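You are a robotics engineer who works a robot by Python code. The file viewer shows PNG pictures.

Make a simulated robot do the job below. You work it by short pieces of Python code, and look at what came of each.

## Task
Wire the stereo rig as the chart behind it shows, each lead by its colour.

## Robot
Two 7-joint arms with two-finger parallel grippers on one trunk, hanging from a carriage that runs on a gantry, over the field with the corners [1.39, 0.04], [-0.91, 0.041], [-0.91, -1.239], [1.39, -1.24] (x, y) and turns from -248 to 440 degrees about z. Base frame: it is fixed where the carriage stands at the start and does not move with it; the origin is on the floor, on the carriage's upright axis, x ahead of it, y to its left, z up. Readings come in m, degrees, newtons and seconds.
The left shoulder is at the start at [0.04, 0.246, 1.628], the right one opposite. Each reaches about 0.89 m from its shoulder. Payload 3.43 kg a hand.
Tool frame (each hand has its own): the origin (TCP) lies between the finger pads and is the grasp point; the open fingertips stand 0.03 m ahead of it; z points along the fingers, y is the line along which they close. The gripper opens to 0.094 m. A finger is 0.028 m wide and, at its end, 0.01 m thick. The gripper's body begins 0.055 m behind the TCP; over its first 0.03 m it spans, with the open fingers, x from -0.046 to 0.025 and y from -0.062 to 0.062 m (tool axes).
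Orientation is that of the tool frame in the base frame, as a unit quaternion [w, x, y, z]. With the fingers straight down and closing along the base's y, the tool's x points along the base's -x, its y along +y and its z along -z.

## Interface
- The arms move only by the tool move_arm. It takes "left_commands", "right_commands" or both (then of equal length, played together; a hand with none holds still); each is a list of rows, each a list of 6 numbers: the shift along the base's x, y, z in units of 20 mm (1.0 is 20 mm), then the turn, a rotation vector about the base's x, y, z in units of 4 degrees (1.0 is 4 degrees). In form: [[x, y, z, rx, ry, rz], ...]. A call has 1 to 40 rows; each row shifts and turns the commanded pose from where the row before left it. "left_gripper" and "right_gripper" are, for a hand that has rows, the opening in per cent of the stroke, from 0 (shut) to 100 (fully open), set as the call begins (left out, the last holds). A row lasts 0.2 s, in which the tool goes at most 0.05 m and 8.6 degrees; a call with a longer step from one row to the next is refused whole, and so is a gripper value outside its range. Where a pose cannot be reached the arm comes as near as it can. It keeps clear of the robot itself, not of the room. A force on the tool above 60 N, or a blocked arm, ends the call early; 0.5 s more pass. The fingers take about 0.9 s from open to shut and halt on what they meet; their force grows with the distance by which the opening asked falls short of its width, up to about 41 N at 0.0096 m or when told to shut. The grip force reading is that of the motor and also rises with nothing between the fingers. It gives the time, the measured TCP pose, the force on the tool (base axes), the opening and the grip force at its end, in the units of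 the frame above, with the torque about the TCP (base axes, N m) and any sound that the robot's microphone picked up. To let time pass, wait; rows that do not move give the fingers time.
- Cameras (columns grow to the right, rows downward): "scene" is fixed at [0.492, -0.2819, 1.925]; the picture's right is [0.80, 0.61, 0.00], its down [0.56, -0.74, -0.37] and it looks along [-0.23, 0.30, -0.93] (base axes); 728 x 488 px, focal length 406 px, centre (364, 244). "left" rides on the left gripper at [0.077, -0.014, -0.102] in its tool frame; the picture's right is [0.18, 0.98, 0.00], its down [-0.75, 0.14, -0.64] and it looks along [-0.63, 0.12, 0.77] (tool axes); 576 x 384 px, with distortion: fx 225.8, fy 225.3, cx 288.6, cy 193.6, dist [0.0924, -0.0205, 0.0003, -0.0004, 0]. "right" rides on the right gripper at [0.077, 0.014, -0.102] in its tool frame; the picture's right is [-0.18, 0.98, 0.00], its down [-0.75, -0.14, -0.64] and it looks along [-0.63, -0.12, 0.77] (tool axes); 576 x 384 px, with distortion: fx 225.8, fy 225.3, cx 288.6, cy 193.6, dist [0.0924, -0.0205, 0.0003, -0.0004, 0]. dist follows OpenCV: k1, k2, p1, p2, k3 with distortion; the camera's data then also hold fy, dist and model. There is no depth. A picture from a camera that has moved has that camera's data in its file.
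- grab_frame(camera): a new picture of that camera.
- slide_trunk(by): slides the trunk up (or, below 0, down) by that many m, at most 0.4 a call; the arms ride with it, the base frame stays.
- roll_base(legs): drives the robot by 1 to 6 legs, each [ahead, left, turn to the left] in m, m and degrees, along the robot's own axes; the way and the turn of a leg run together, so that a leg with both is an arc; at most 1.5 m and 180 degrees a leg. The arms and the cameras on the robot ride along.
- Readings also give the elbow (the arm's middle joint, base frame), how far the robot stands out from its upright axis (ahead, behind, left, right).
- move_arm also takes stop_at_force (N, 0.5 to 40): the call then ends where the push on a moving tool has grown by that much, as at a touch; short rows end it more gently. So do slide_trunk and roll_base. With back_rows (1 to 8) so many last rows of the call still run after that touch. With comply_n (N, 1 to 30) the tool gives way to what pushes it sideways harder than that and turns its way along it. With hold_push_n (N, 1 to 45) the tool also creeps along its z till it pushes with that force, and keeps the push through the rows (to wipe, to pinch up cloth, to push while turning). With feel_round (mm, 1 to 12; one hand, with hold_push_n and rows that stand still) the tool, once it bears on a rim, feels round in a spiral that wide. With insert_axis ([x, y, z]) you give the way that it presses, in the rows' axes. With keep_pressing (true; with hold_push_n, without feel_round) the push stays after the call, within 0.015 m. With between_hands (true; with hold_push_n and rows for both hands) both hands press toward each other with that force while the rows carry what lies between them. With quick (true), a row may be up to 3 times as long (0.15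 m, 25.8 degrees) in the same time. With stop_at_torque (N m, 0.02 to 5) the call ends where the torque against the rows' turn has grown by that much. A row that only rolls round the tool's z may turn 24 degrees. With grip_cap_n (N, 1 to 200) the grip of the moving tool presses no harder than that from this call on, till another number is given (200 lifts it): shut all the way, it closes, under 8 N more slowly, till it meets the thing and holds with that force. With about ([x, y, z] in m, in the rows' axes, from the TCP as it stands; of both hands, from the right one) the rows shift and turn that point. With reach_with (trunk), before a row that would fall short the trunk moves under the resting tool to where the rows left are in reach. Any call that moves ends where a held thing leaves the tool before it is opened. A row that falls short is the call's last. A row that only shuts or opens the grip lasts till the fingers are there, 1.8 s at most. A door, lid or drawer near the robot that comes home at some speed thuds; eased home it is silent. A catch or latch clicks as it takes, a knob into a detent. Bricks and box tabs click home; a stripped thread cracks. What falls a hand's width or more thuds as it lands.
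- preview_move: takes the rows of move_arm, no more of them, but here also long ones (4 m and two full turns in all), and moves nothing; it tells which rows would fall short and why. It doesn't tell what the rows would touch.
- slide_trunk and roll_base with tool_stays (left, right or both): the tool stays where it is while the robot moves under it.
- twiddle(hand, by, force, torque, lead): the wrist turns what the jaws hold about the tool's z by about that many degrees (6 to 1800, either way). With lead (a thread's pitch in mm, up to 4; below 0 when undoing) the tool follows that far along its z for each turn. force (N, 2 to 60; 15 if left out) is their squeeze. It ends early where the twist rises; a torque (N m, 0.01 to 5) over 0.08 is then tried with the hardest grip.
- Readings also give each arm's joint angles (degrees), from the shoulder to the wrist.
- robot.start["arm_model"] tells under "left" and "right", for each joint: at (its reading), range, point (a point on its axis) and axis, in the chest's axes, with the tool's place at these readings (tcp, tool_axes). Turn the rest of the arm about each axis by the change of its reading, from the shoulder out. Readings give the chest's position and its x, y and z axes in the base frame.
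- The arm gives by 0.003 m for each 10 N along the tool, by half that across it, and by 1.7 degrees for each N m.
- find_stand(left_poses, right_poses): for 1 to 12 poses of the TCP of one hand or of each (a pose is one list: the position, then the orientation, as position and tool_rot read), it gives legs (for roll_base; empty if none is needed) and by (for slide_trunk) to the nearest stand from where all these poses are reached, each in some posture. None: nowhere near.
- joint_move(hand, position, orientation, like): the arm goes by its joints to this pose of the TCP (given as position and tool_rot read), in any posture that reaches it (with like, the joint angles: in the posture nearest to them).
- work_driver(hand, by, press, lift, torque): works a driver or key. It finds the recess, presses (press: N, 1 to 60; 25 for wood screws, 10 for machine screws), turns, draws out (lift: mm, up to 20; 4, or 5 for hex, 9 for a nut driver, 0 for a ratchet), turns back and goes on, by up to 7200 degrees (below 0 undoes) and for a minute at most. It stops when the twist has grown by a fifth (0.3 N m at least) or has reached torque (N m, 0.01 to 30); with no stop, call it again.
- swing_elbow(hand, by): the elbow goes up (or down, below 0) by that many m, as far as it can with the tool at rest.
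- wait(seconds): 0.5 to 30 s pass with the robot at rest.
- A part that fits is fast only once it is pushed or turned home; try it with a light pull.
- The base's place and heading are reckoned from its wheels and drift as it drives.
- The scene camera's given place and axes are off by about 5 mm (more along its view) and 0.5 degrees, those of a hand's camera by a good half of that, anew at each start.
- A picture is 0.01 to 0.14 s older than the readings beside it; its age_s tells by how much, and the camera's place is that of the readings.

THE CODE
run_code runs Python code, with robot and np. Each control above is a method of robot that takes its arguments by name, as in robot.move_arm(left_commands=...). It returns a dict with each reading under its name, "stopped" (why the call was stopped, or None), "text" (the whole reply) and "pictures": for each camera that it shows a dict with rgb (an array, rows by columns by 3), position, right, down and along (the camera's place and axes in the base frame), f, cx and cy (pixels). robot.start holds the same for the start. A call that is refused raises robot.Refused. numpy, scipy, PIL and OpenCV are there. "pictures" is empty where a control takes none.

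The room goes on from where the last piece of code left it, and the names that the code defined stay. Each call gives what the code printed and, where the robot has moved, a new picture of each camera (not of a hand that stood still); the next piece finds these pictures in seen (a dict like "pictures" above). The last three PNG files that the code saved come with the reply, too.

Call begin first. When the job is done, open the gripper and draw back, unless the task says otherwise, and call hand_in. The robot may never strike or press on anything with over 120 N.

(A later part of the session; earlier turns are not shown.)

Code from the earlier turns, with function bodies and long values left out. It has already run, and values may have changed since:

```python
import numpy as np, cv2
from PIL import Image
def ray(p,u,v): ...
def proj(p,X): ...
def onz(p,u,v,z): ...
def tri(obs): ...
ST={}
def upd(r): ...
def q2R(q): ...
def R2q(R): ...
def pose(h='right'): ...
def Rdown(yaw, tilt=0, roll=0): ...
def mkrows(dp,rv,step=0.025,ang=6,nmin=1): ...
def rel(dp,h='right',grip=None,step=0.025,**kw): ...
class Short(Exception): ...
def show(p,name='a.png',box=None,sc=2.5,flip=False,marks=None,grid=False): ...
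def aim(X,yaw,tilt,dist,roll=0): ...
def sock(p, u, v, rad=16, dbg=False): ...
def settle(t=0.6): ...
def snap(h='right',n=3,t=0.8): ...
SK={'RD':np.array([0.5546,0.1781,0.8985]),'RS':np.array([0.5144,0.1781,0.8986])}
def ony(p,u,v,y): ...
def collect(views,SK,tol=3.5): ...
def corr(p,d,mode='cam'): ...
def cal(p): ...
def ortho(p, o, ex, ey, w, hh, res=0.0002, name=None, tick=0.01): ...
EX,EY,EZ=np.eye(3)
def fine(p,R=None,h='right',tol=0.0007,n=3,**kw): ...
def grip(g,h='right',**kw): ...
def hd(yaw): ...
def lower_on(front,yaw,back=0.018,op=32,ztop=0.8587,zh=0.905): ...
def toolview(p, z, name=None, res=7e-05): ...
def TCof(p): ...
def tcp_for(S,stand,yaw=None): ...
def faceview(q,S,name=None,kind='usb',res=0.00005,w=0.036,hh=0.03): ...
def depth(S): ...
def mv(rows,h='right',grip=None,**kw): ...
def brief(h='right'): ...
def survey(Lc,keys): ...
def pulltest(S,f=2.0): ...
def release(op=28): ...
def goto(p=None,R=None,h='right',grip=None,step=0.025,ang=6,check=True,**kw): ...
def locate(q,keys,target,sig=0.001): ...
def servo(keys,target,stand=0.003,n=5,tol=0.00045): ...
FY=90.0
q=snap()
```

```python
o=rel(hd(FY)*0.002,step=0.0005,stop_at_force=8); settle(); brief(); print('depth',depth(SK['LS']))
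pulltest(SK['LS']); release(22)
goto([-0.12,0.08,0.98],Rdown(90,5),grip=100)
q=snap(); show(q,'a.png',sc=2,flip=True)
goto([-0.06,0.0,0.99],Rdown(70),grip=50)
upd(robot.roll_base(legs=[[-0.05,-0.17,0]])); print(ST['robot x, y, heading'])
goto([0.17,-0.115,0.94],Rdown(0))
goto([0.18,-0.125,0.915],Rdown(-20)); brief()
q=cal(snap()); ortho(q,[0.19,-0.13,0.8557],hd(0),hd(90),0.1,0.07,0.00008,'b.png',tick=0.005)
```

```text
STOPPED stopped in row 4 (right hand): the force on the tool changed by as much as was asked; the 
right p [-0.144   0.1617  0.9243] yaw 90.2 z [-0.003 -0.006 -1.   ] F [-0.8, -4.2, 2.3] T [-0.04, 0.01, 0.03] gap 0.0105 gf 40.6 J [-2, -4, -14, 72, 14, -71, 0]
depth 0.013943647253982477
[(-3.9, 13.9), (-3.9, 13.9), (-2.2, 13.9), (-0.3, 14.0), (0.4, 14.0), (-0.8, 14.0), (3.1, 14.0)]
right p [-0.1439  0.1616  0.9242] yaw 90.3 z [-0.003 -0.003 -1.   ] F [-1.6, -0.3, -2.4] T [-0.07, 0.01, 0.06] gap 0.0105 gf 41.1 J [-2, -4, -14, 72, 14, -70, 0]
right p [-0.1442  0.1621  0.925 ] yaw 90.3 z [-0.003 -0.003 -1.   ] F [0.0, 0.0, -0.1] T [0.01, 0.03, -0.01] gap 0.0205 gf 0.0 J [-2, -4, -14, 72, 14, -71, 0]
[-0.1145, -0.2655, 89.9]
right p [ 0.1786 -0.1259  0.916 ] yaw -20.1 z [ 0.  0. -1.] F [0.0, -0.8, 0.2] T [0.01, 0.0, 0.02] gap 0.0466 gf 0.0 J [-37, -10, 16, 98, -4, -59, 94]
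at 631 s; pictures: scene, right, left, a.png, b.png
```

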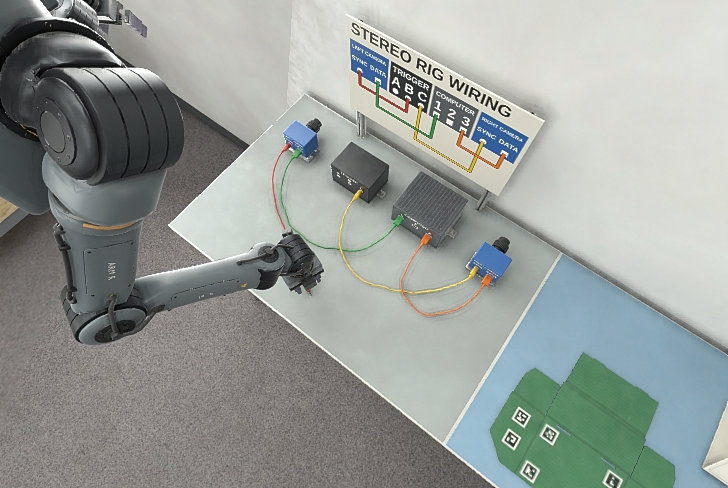

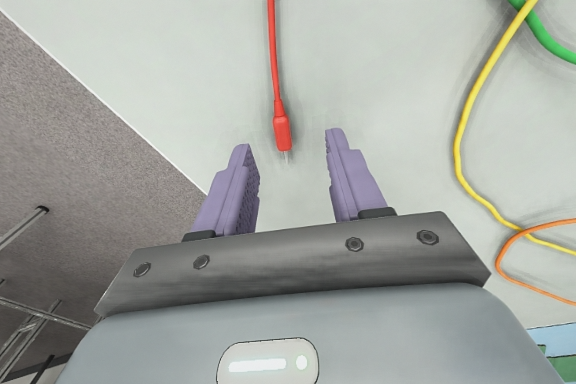

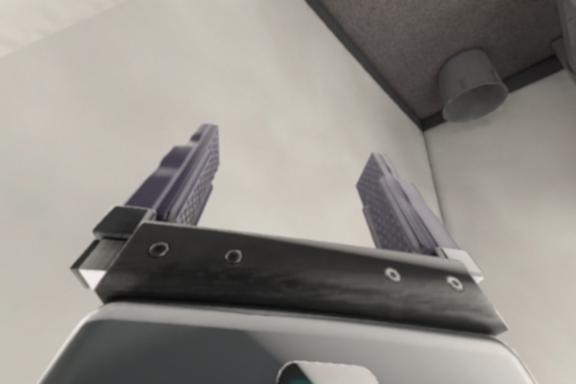

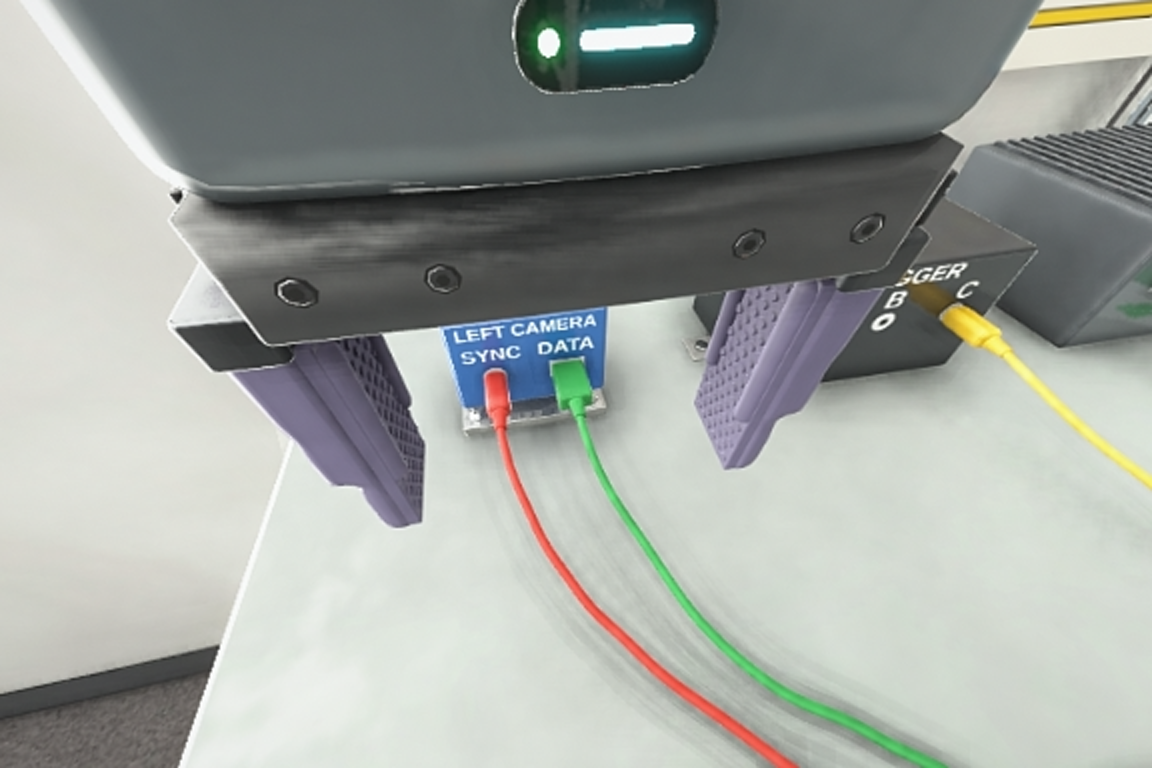

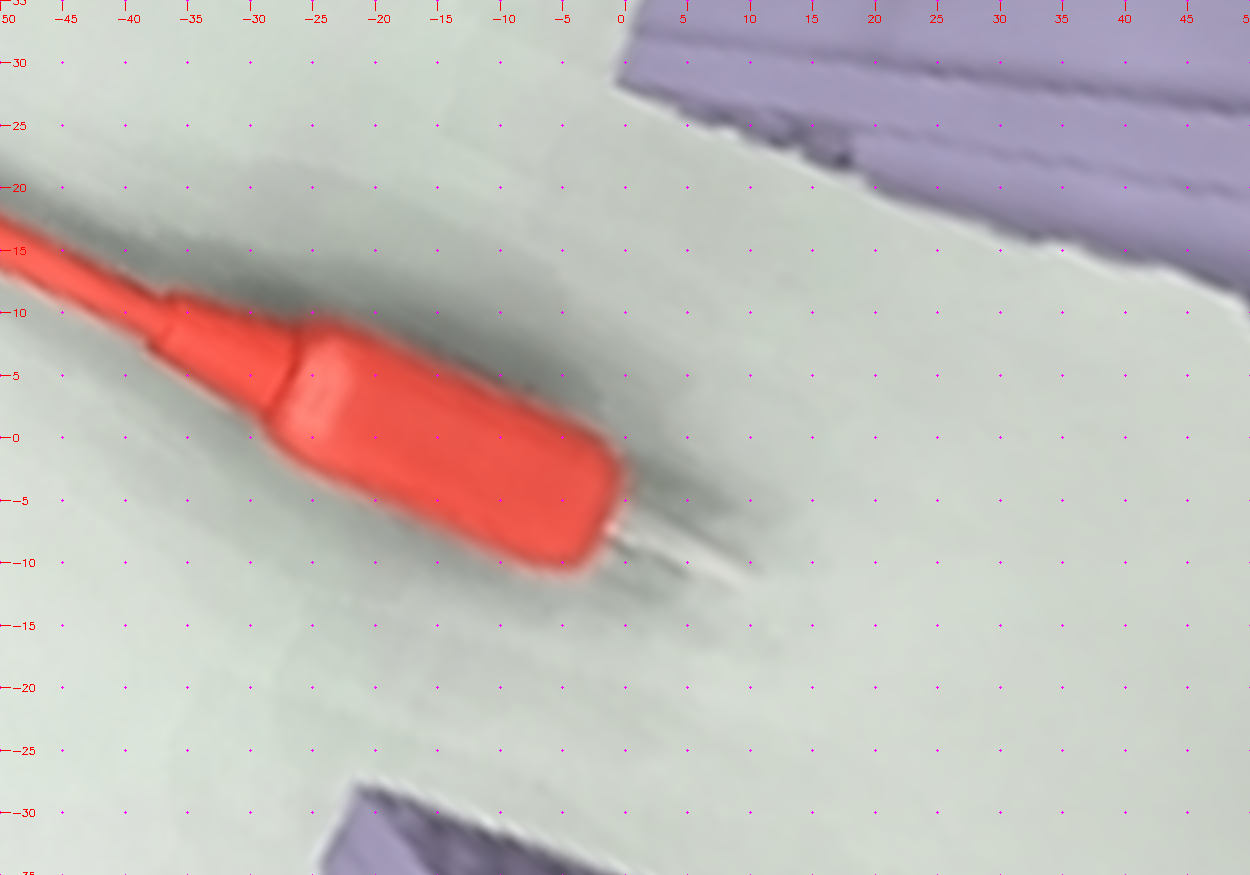

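```python
lower_on((0.1874,-0.1356),-23.6,back=0.0188,op=26)
p0=snap()
grip(0,grip_cap_n=200); brief()
p1=snap()
rel([-0.006,0.005,0.015],step=0.004); brief()
p2=snap()
Image.fromarray(np.hstack([toolview(p,0.024,res=0.0001) for p in (p0,p1,p2)])).save('a.png')
```

```text
STOPPED stopped in row 9 (right hand): the force on the tool changed by as much as was asked; the 
right p [ 0.1704 -0.1277  0.8801] yaw -23.7 z [ 0.  0. -1.] F [-0.3, 0.6, -0.2] T [0.0, -0.01, 0.0] gap 0.0239 gf 0.0 J [-34, -8, 14, 90, -1, -54, 98]
right p [ 0.1705 -0.1277  0.8801] yaw -23.7 z [ 0.  0. -1.] F [-0.1, 0.7, 0.6] T [0.0, -0.01, 0.0] gap 0.0109 gf 40.9 J [-34, -8, 14, 90, -1, -54, 98]
right p [ 0.1637 -0.123   0.8941] yaw -23.7 z [ 0.  0. -1.] F [0.1, -0.2, 0.7] T [0.02, 0.03, 0.01] gap 0.0109 gf 40.5 J [-35, -9, 13, 93, 0, -56, 98]
at 647 s; pictures: scene, right, a.png
```

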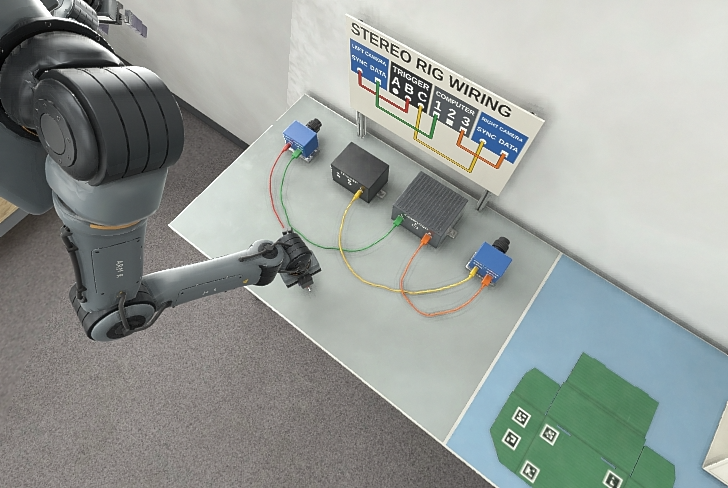

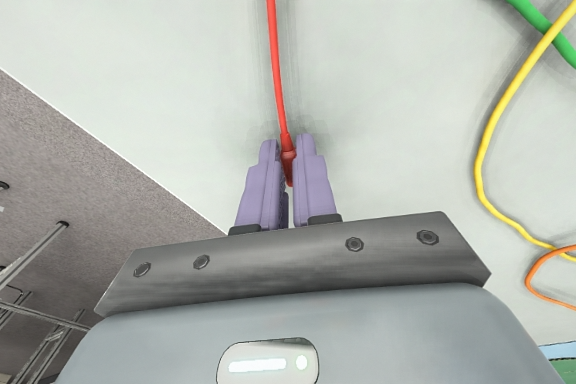

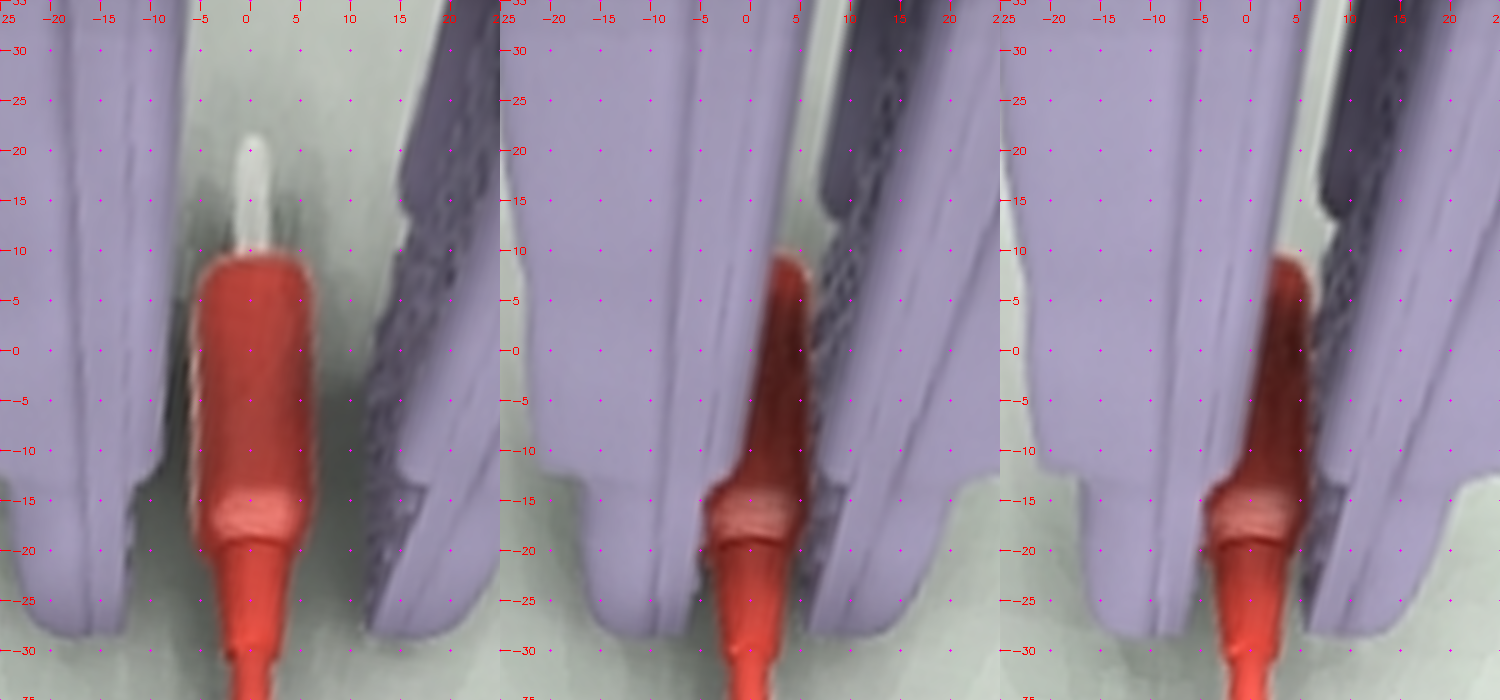

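```python
TIP=np.array([-0.0342,-0.0002,0.025])
goto([0.12,-0.08,0.95],Rdown(5),step=0.012,ang=5)
goto([0.085,0.02,0.955],Rdown(60),step=0.012,ang=5)
p,R=tcp_for(SK['TB'],0.03); goto(p+[0,0,0.003],R,step=0.008,ang=5)
p,R=tcp_for(SK['TB']+[0,0,0.0007],0.008); goto(p,R,step=0.004); fine(p,R); brief()
e=servo(['TA'],'TB',stand=0.004)
q=snap(); brief()
Image.fromarray(np.hstack([faceview(q,SK['TB'],kind='pin',w=0.02),faceview(q,SK['TA'],kind='pin',w=0.02),toolview(q,0.024,res=0.07/600)])).save('a.png')
```

```text
right p [0.0845 0.136  0.9253] yaw 90.3 z [-0.001 -0.001 -1.   ] F [-0.3, 0.1, 0.6] T [-0.04, -0.03, -0.01] gap 0.0109 gf 41.4 J [4, 10, -16, 68, -30, -67, 44]
['TA'] shift mm [-0.7 -0.2 -0.1] res [-0.  0.] tip-socket mm [-0.6 -8.5  1.7]
['TA'] shift mm [-0.1 -0.3 -0.3] res [-0.  0.] tip-socket mm [ 0.  -4.1 -1.1]
['TA'] shift mm [0.2 0.3 0.2] res [ 0. -0.] tip-socket mm [-0.4 -3.9  0.5]
['TA'] shift mm [-0.2  0.6  0.6] res [-0. -0.] tip-socket mm [ 0.1 -4.4  0.1]
right p [0.0854 0.1414 0.9236] yaw 90.3 z [-0.001 -0.001 -1.   ] F [0.0, 0.2, -0.2] T [-0.01, 0.0, -0.01] gap 0.0109 gf 40.1 J [5, 10, -17, 67, -30, -67, 44]
standoff 0.0038 tip offset x -0.0002 z 0.0007
standoff 0.0038 tip offset x 0.0420 z 0.0006
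at 664 s; pictures: scene, right, a.png
```

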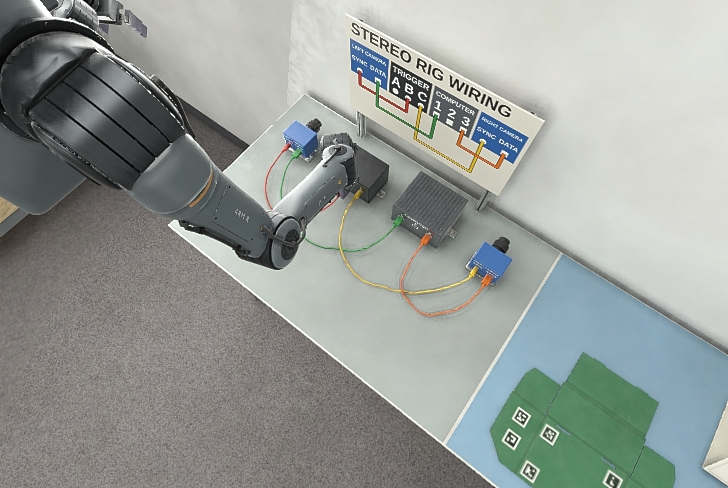

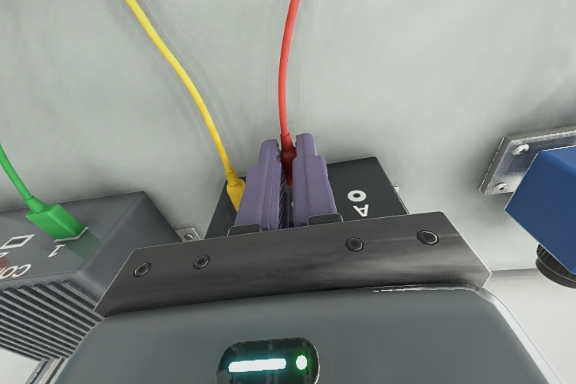

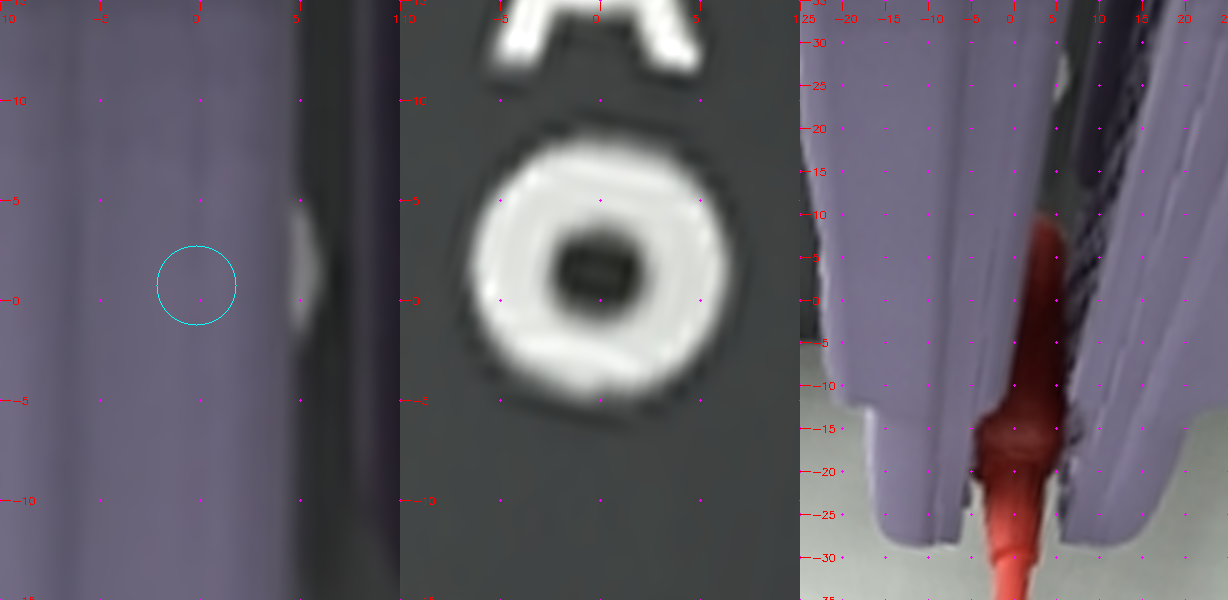

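```python
rel([0,0.0005,0.0004])
o=rel(hd(FY)*0.013,step=0.0007,stop_at_force=5); brief(); print('depth',depth(SK['TB']))
q=snap(); brief(); e=locate(q,['TA'],'TB')
Image.fromarray(np.hstack([faceview(q,SK['TB'],kind='pin',w=0.02),faceview(q,SK['TA'],kind='pin',w=0.02),toolview(q,0.024,res=0.07/600)])).save('a.png')
```

```text
STOPPED stopped in row 16 (right hand): the force on the tool changed by as much as was asked; the
right p [0.0853 0.1506 0.9233] yaw 90.4 z [ 0.004  0.004 -1.   ] F [-0.2, -0.2, 0.5] T [-0.02, -0.02, 0.03] gap 0.0109 gf 41.1 J [7, 9, -17, 65, -29, -66, 43]
depth 0.00590688001570952
right p [0.0853 0.1506 0.9232] yaw 90.4 z [ 0.004  0.004 -1.   ] F [0.0, -0.7, -0.8] T [0.01, 0.03, -0.02] gap 0.0109 gf 41.0 J [7, 9, -17, 65, -29, -66, 43]
['TA'] shift mm [-0.2 -0.2 -0.2] res [-0.  0.] tip-socket mm [-0.2  6.   0.1]
standoff -0.0058 tip offset x -0.0003 z -0.0000
standoff -0.0058 tip offset x 0.0418 z -0.0001
at 669 s; pictures: scene, right, a.png
```

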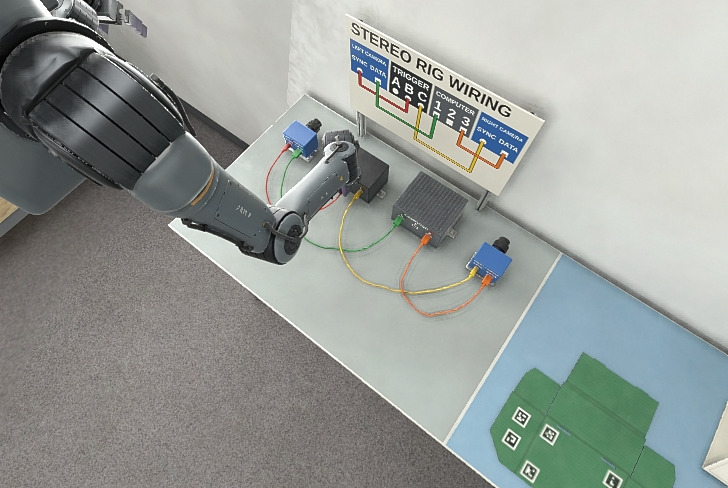

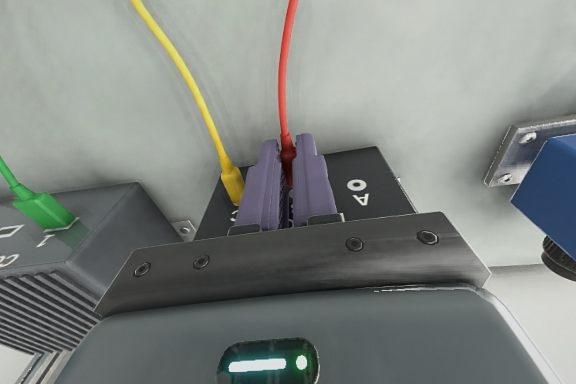

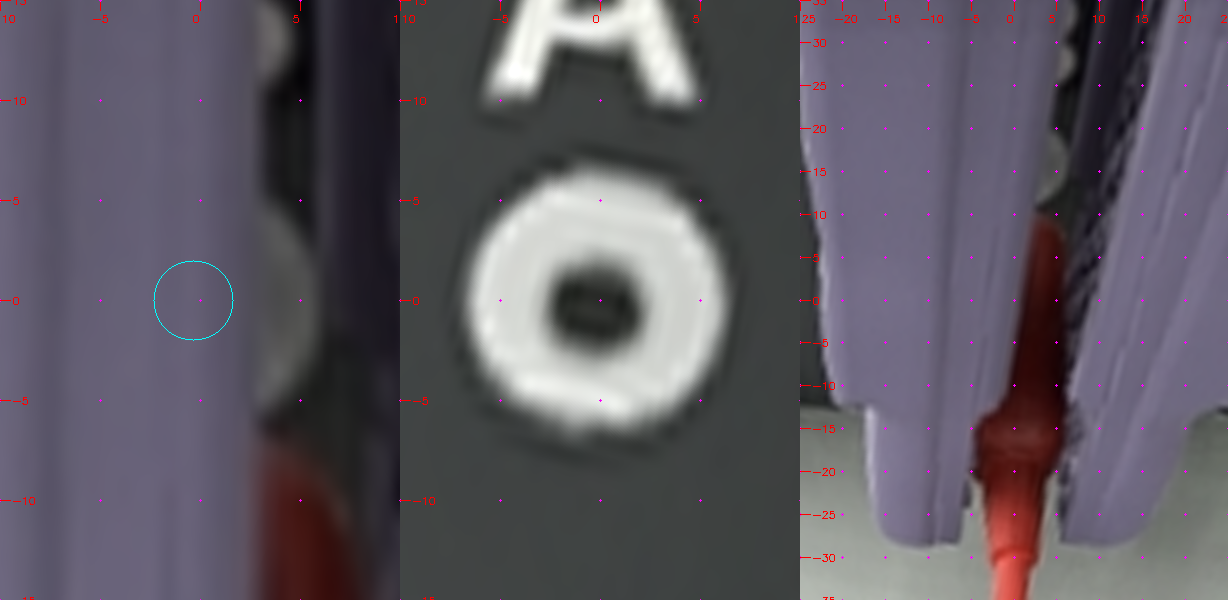

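```python
o=rel(hd(FY)*0.0145,step=0.0007,stop_at_force=16); brief(); print('depth',depth(SK['TB']))
q=snap(); brief(); e=locate(q,['TA'],'TB')
Image.fromarray(np.hstack([faceview(q,SK['TB'],kind='pin'),toolview(q,0.024,res=0.07/600)])).save('a.png')
```

```text
HEARD snap
right p [0.0852 0.158  0.9232] yaw 90.5 z [ 0.007 -0.007 -1.   ] F [-0.9, -11.8, 4.8] T [-0.13, 0.05, -0.02] gap 0.0109 gf 41.2 J [9, 9, -17, 63, -30, -67, 43]
depth 0.013023820438147565
right p [0.0852 0.1581 0.9232] yaw 90.5 z [ 0.007 -0.007 -1.   ] F [-1.2, -12.2, 4.6] T [-0.13, 0.02, 0.02] gap 0.0109 gf 41.1 J [9, 9, -17, 63, -30, -67, 43]
['TA'] shift mm [-0.3 -0.6 -0.4] res [-0.  0.] tip-socket mm [-0.3 14.4 -0. ]
standoff -0.0138 tip offset x -0.0005 z -0.0004
at 674 s; pictures: scene, right, a.png
```

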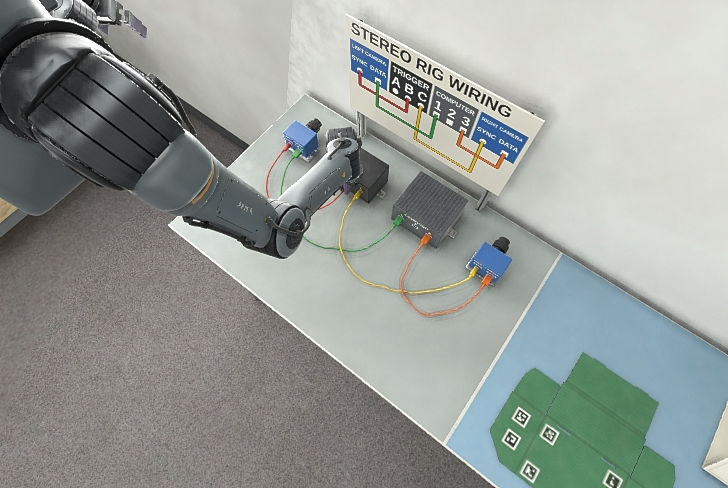

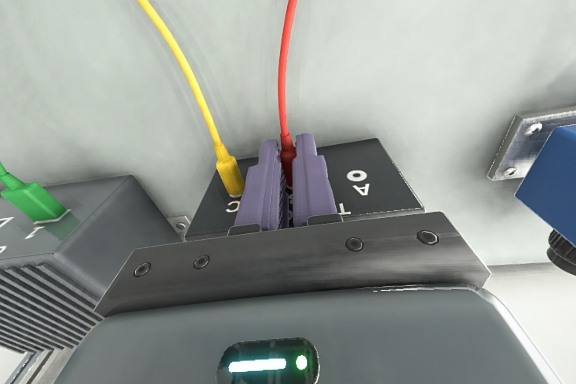

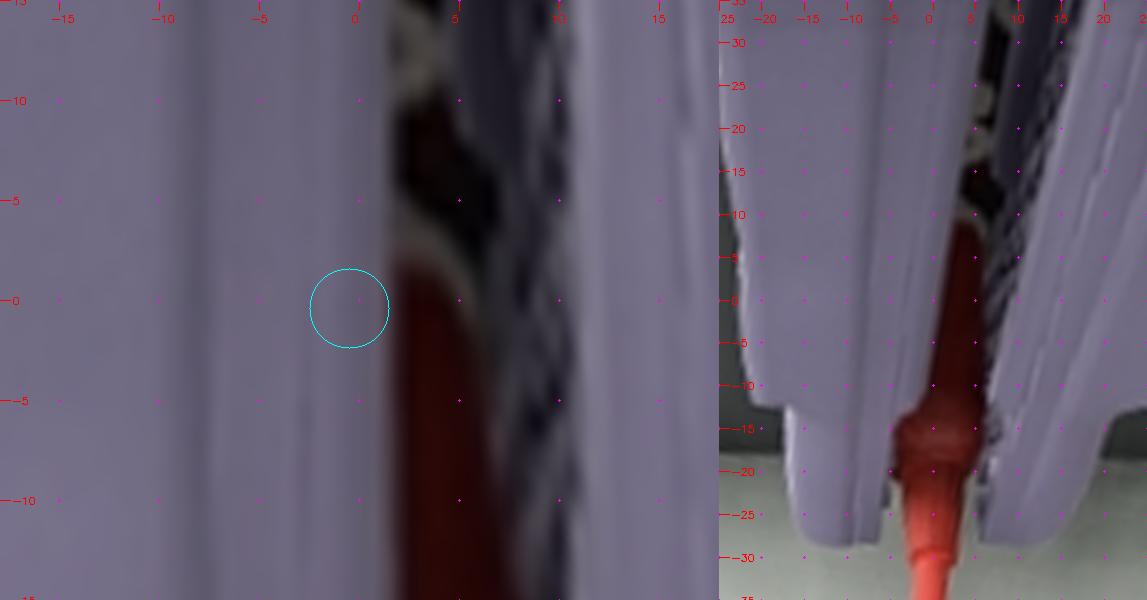

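```python
pulltest(SK['TB']); release(22)
goto([0.10,0.12,0.99],Rdown(90,0),grip=100)
I=[]
def look(x):
    goto([x,0.2,0.995],Rdown(90,0)); q=cal(snap())
    I.append(ortho(q,[x-0.008,0.165,0.904],EX,EY,0.14,0.07,0.0002,tick=0.01))
upd(robot.roll_base(legs=[[0.05,0.14,0]])); print(ST['robot x, y, heading'])
look(-0.117); look(0.114)
upd(robot.roll_base(legs=[[0,-0.33,0]])); print(ST['robot x, y, heading'])
look(0.323); look(0.543)
Image.fromarray(np.vstack([np.hstack(I[:2]),np.hstack(I[2:])])).save('a.png')
```

```text
[(-11.3, 13.1), (-8.2, 13.0), (-6.3, 13.1), (-4.3, 13.1), (-3.9, 13.1), (-1.9, 13.1), (-2.6, 13.1), (-2.3, 13.1), (-1.4, 13.1), (-0.7, 13.0), (0.8, 13.0), (1.9, 13.1), (2.4, 13.1)]
right p [0.0853 0.1578 0.923 ] yaw 90.5 z [ 0.001  0.004 -1.   ] F [-1.9, 0.5, 0.0] T [-0.01, 0.06, 0.06] gap 0.0109 gf 41.4 J [8, 9, -17, 63, -29, -66, 43]
right p [0.0862 0.1601 0.9243] yaw 90.5 z [ 0.001  0.004 -1.   ] F [-0.6, -0.1, -0.3] T [-0.01, 0.01, 0.01] gap 0.0208 gf 0.0 J [8, 9, -17, 63, -29, -66, 43]
[-0.2552, -0.2153, 90.0]
[0.0771, -0.2173, 89.6]
at 706 s; pictures: scene, right, left, a.png
```

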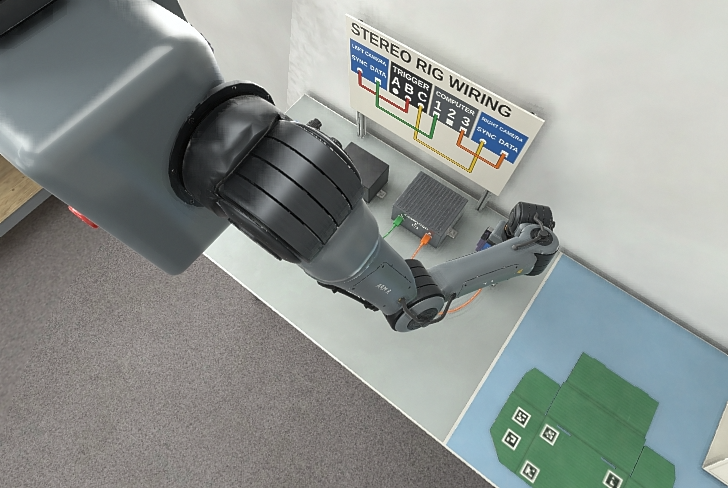

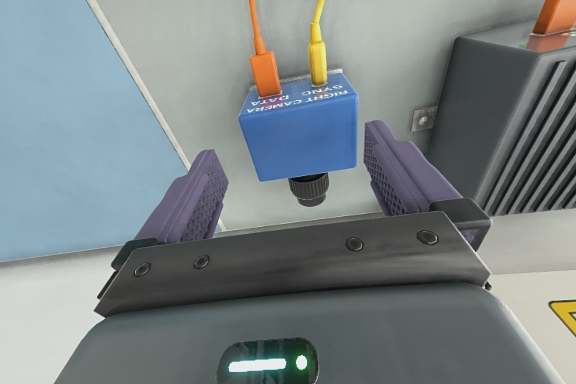

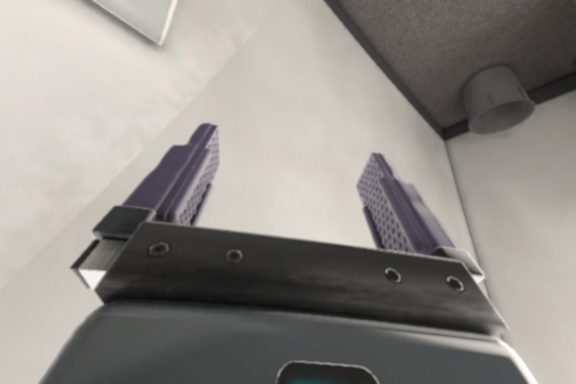

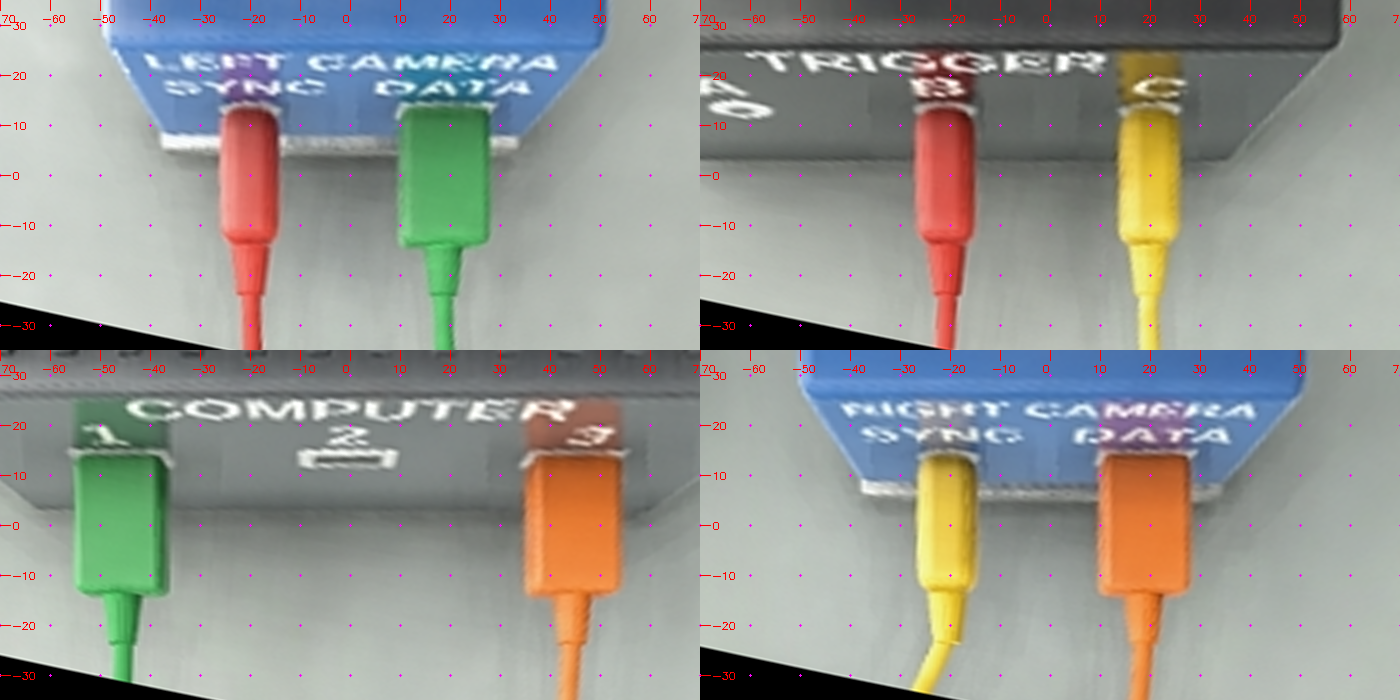

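```python
goto([0.42,0.08,1.03],Rdown(90,10),grip=100)
upd(robot.slide_trunk(by=0.025))
upd(robot.roll_base(legs=[[-0.33,0.15,0]])); settle(3); brief(); brief('left')
q=snap('scene'); show(q,'a.png',(230,0,570,340),4)
```

```text
right p [ 0.2703 -0.2479  1.0553] yaw 89.7 z [ 0.005  0.182 -0.983] F [0.1, 0.4, 0.3] T [0.0, 0.03, -0.01] gap 0.0938 gf 0.1 J [-23, 6, 19, 108, -50, -69, 34]
left p [-0.5211 -0.2091  1.2048] yaw 120.4 z [-0.216  0.358 -0.908] F [-0.1, 0.1, -0.6] T [0.03, -0.02, 0.0] gap 0.0937 gf 0.1 J [-12, -12, 31, 126, 22, -84, -26]
at 716 s; pictures: scene, right, left, a.png
```

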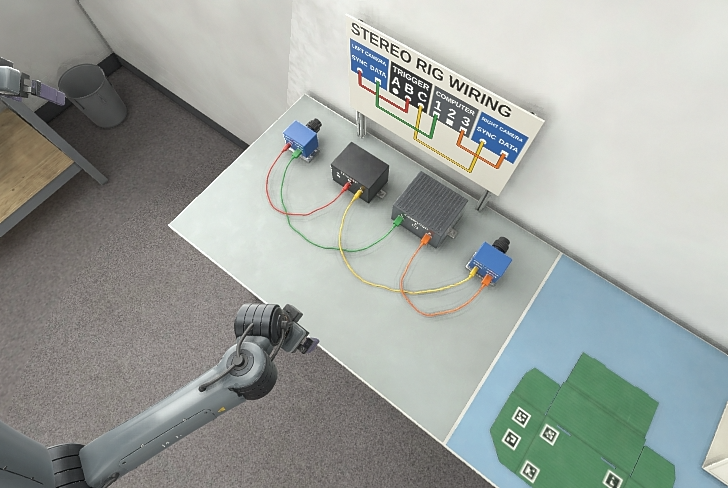

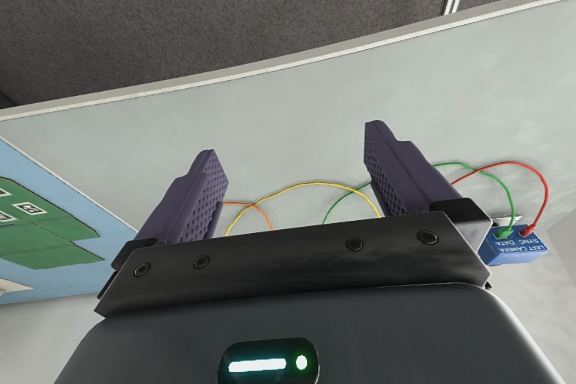

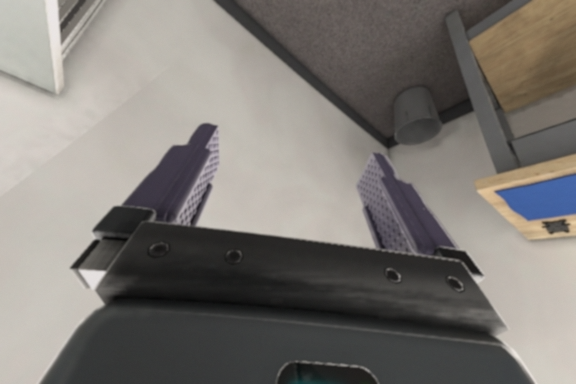

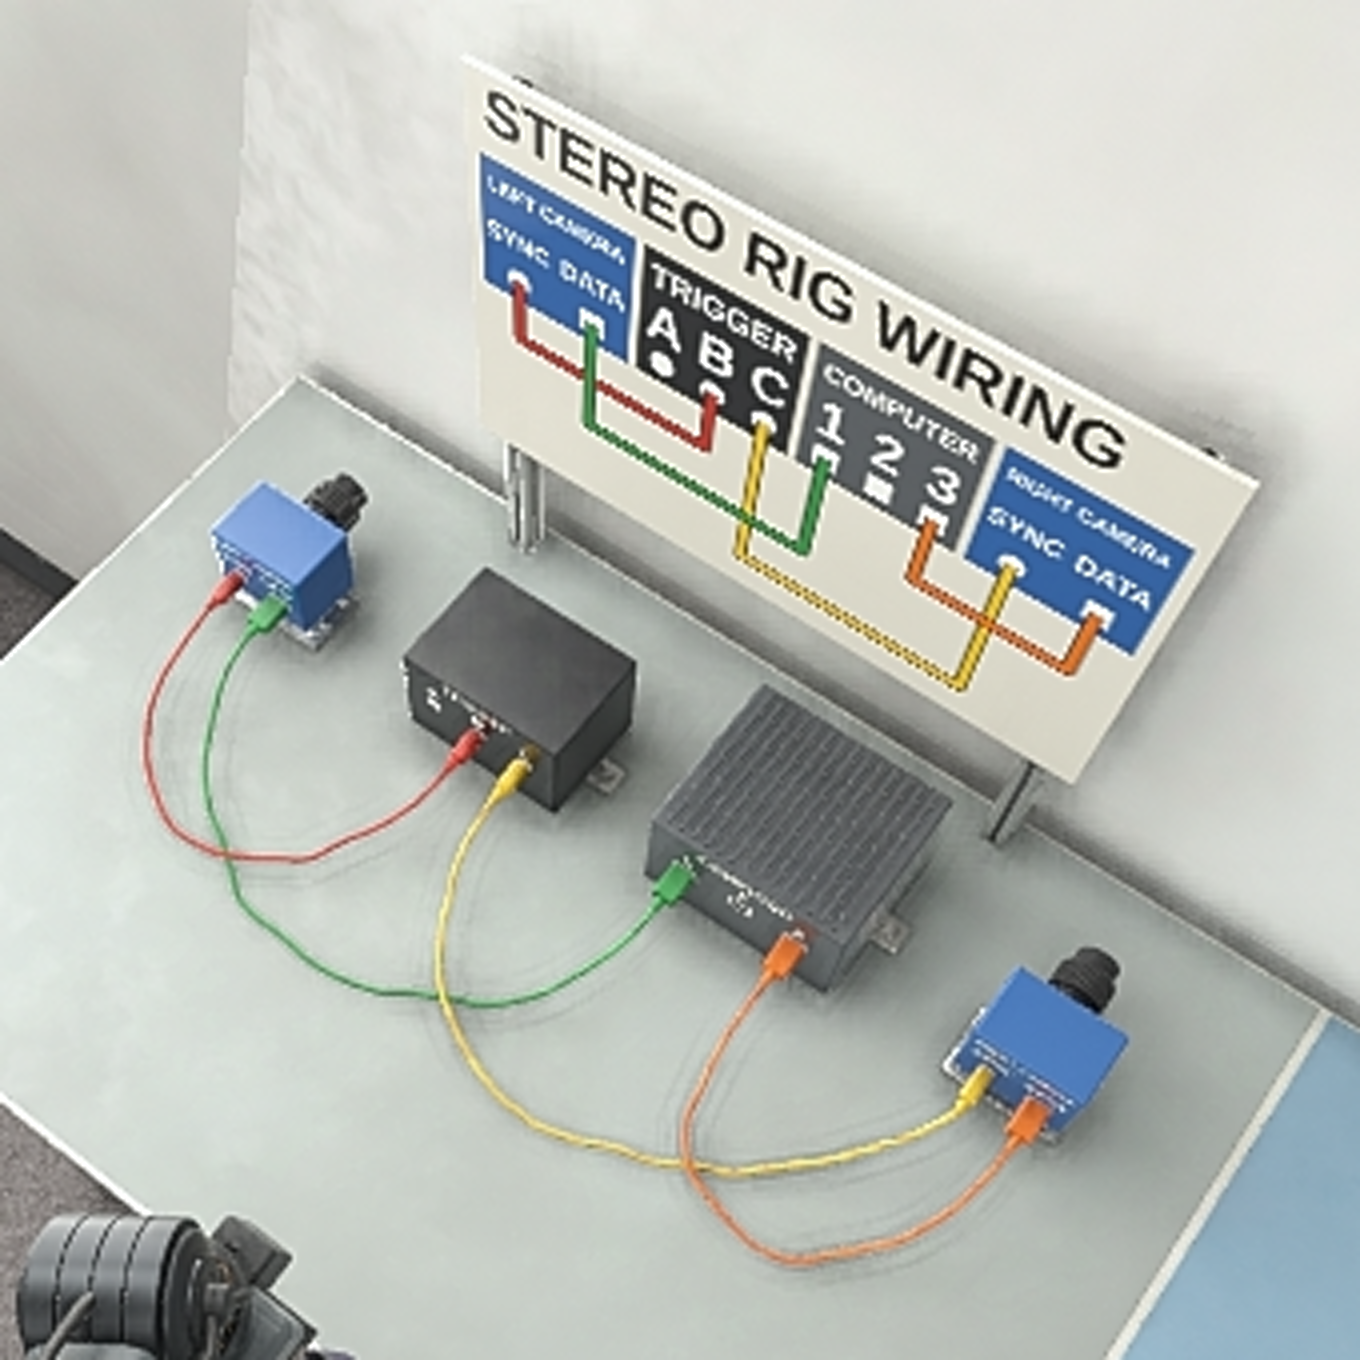

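Request:
hand_in()

```text
Handed in.
```

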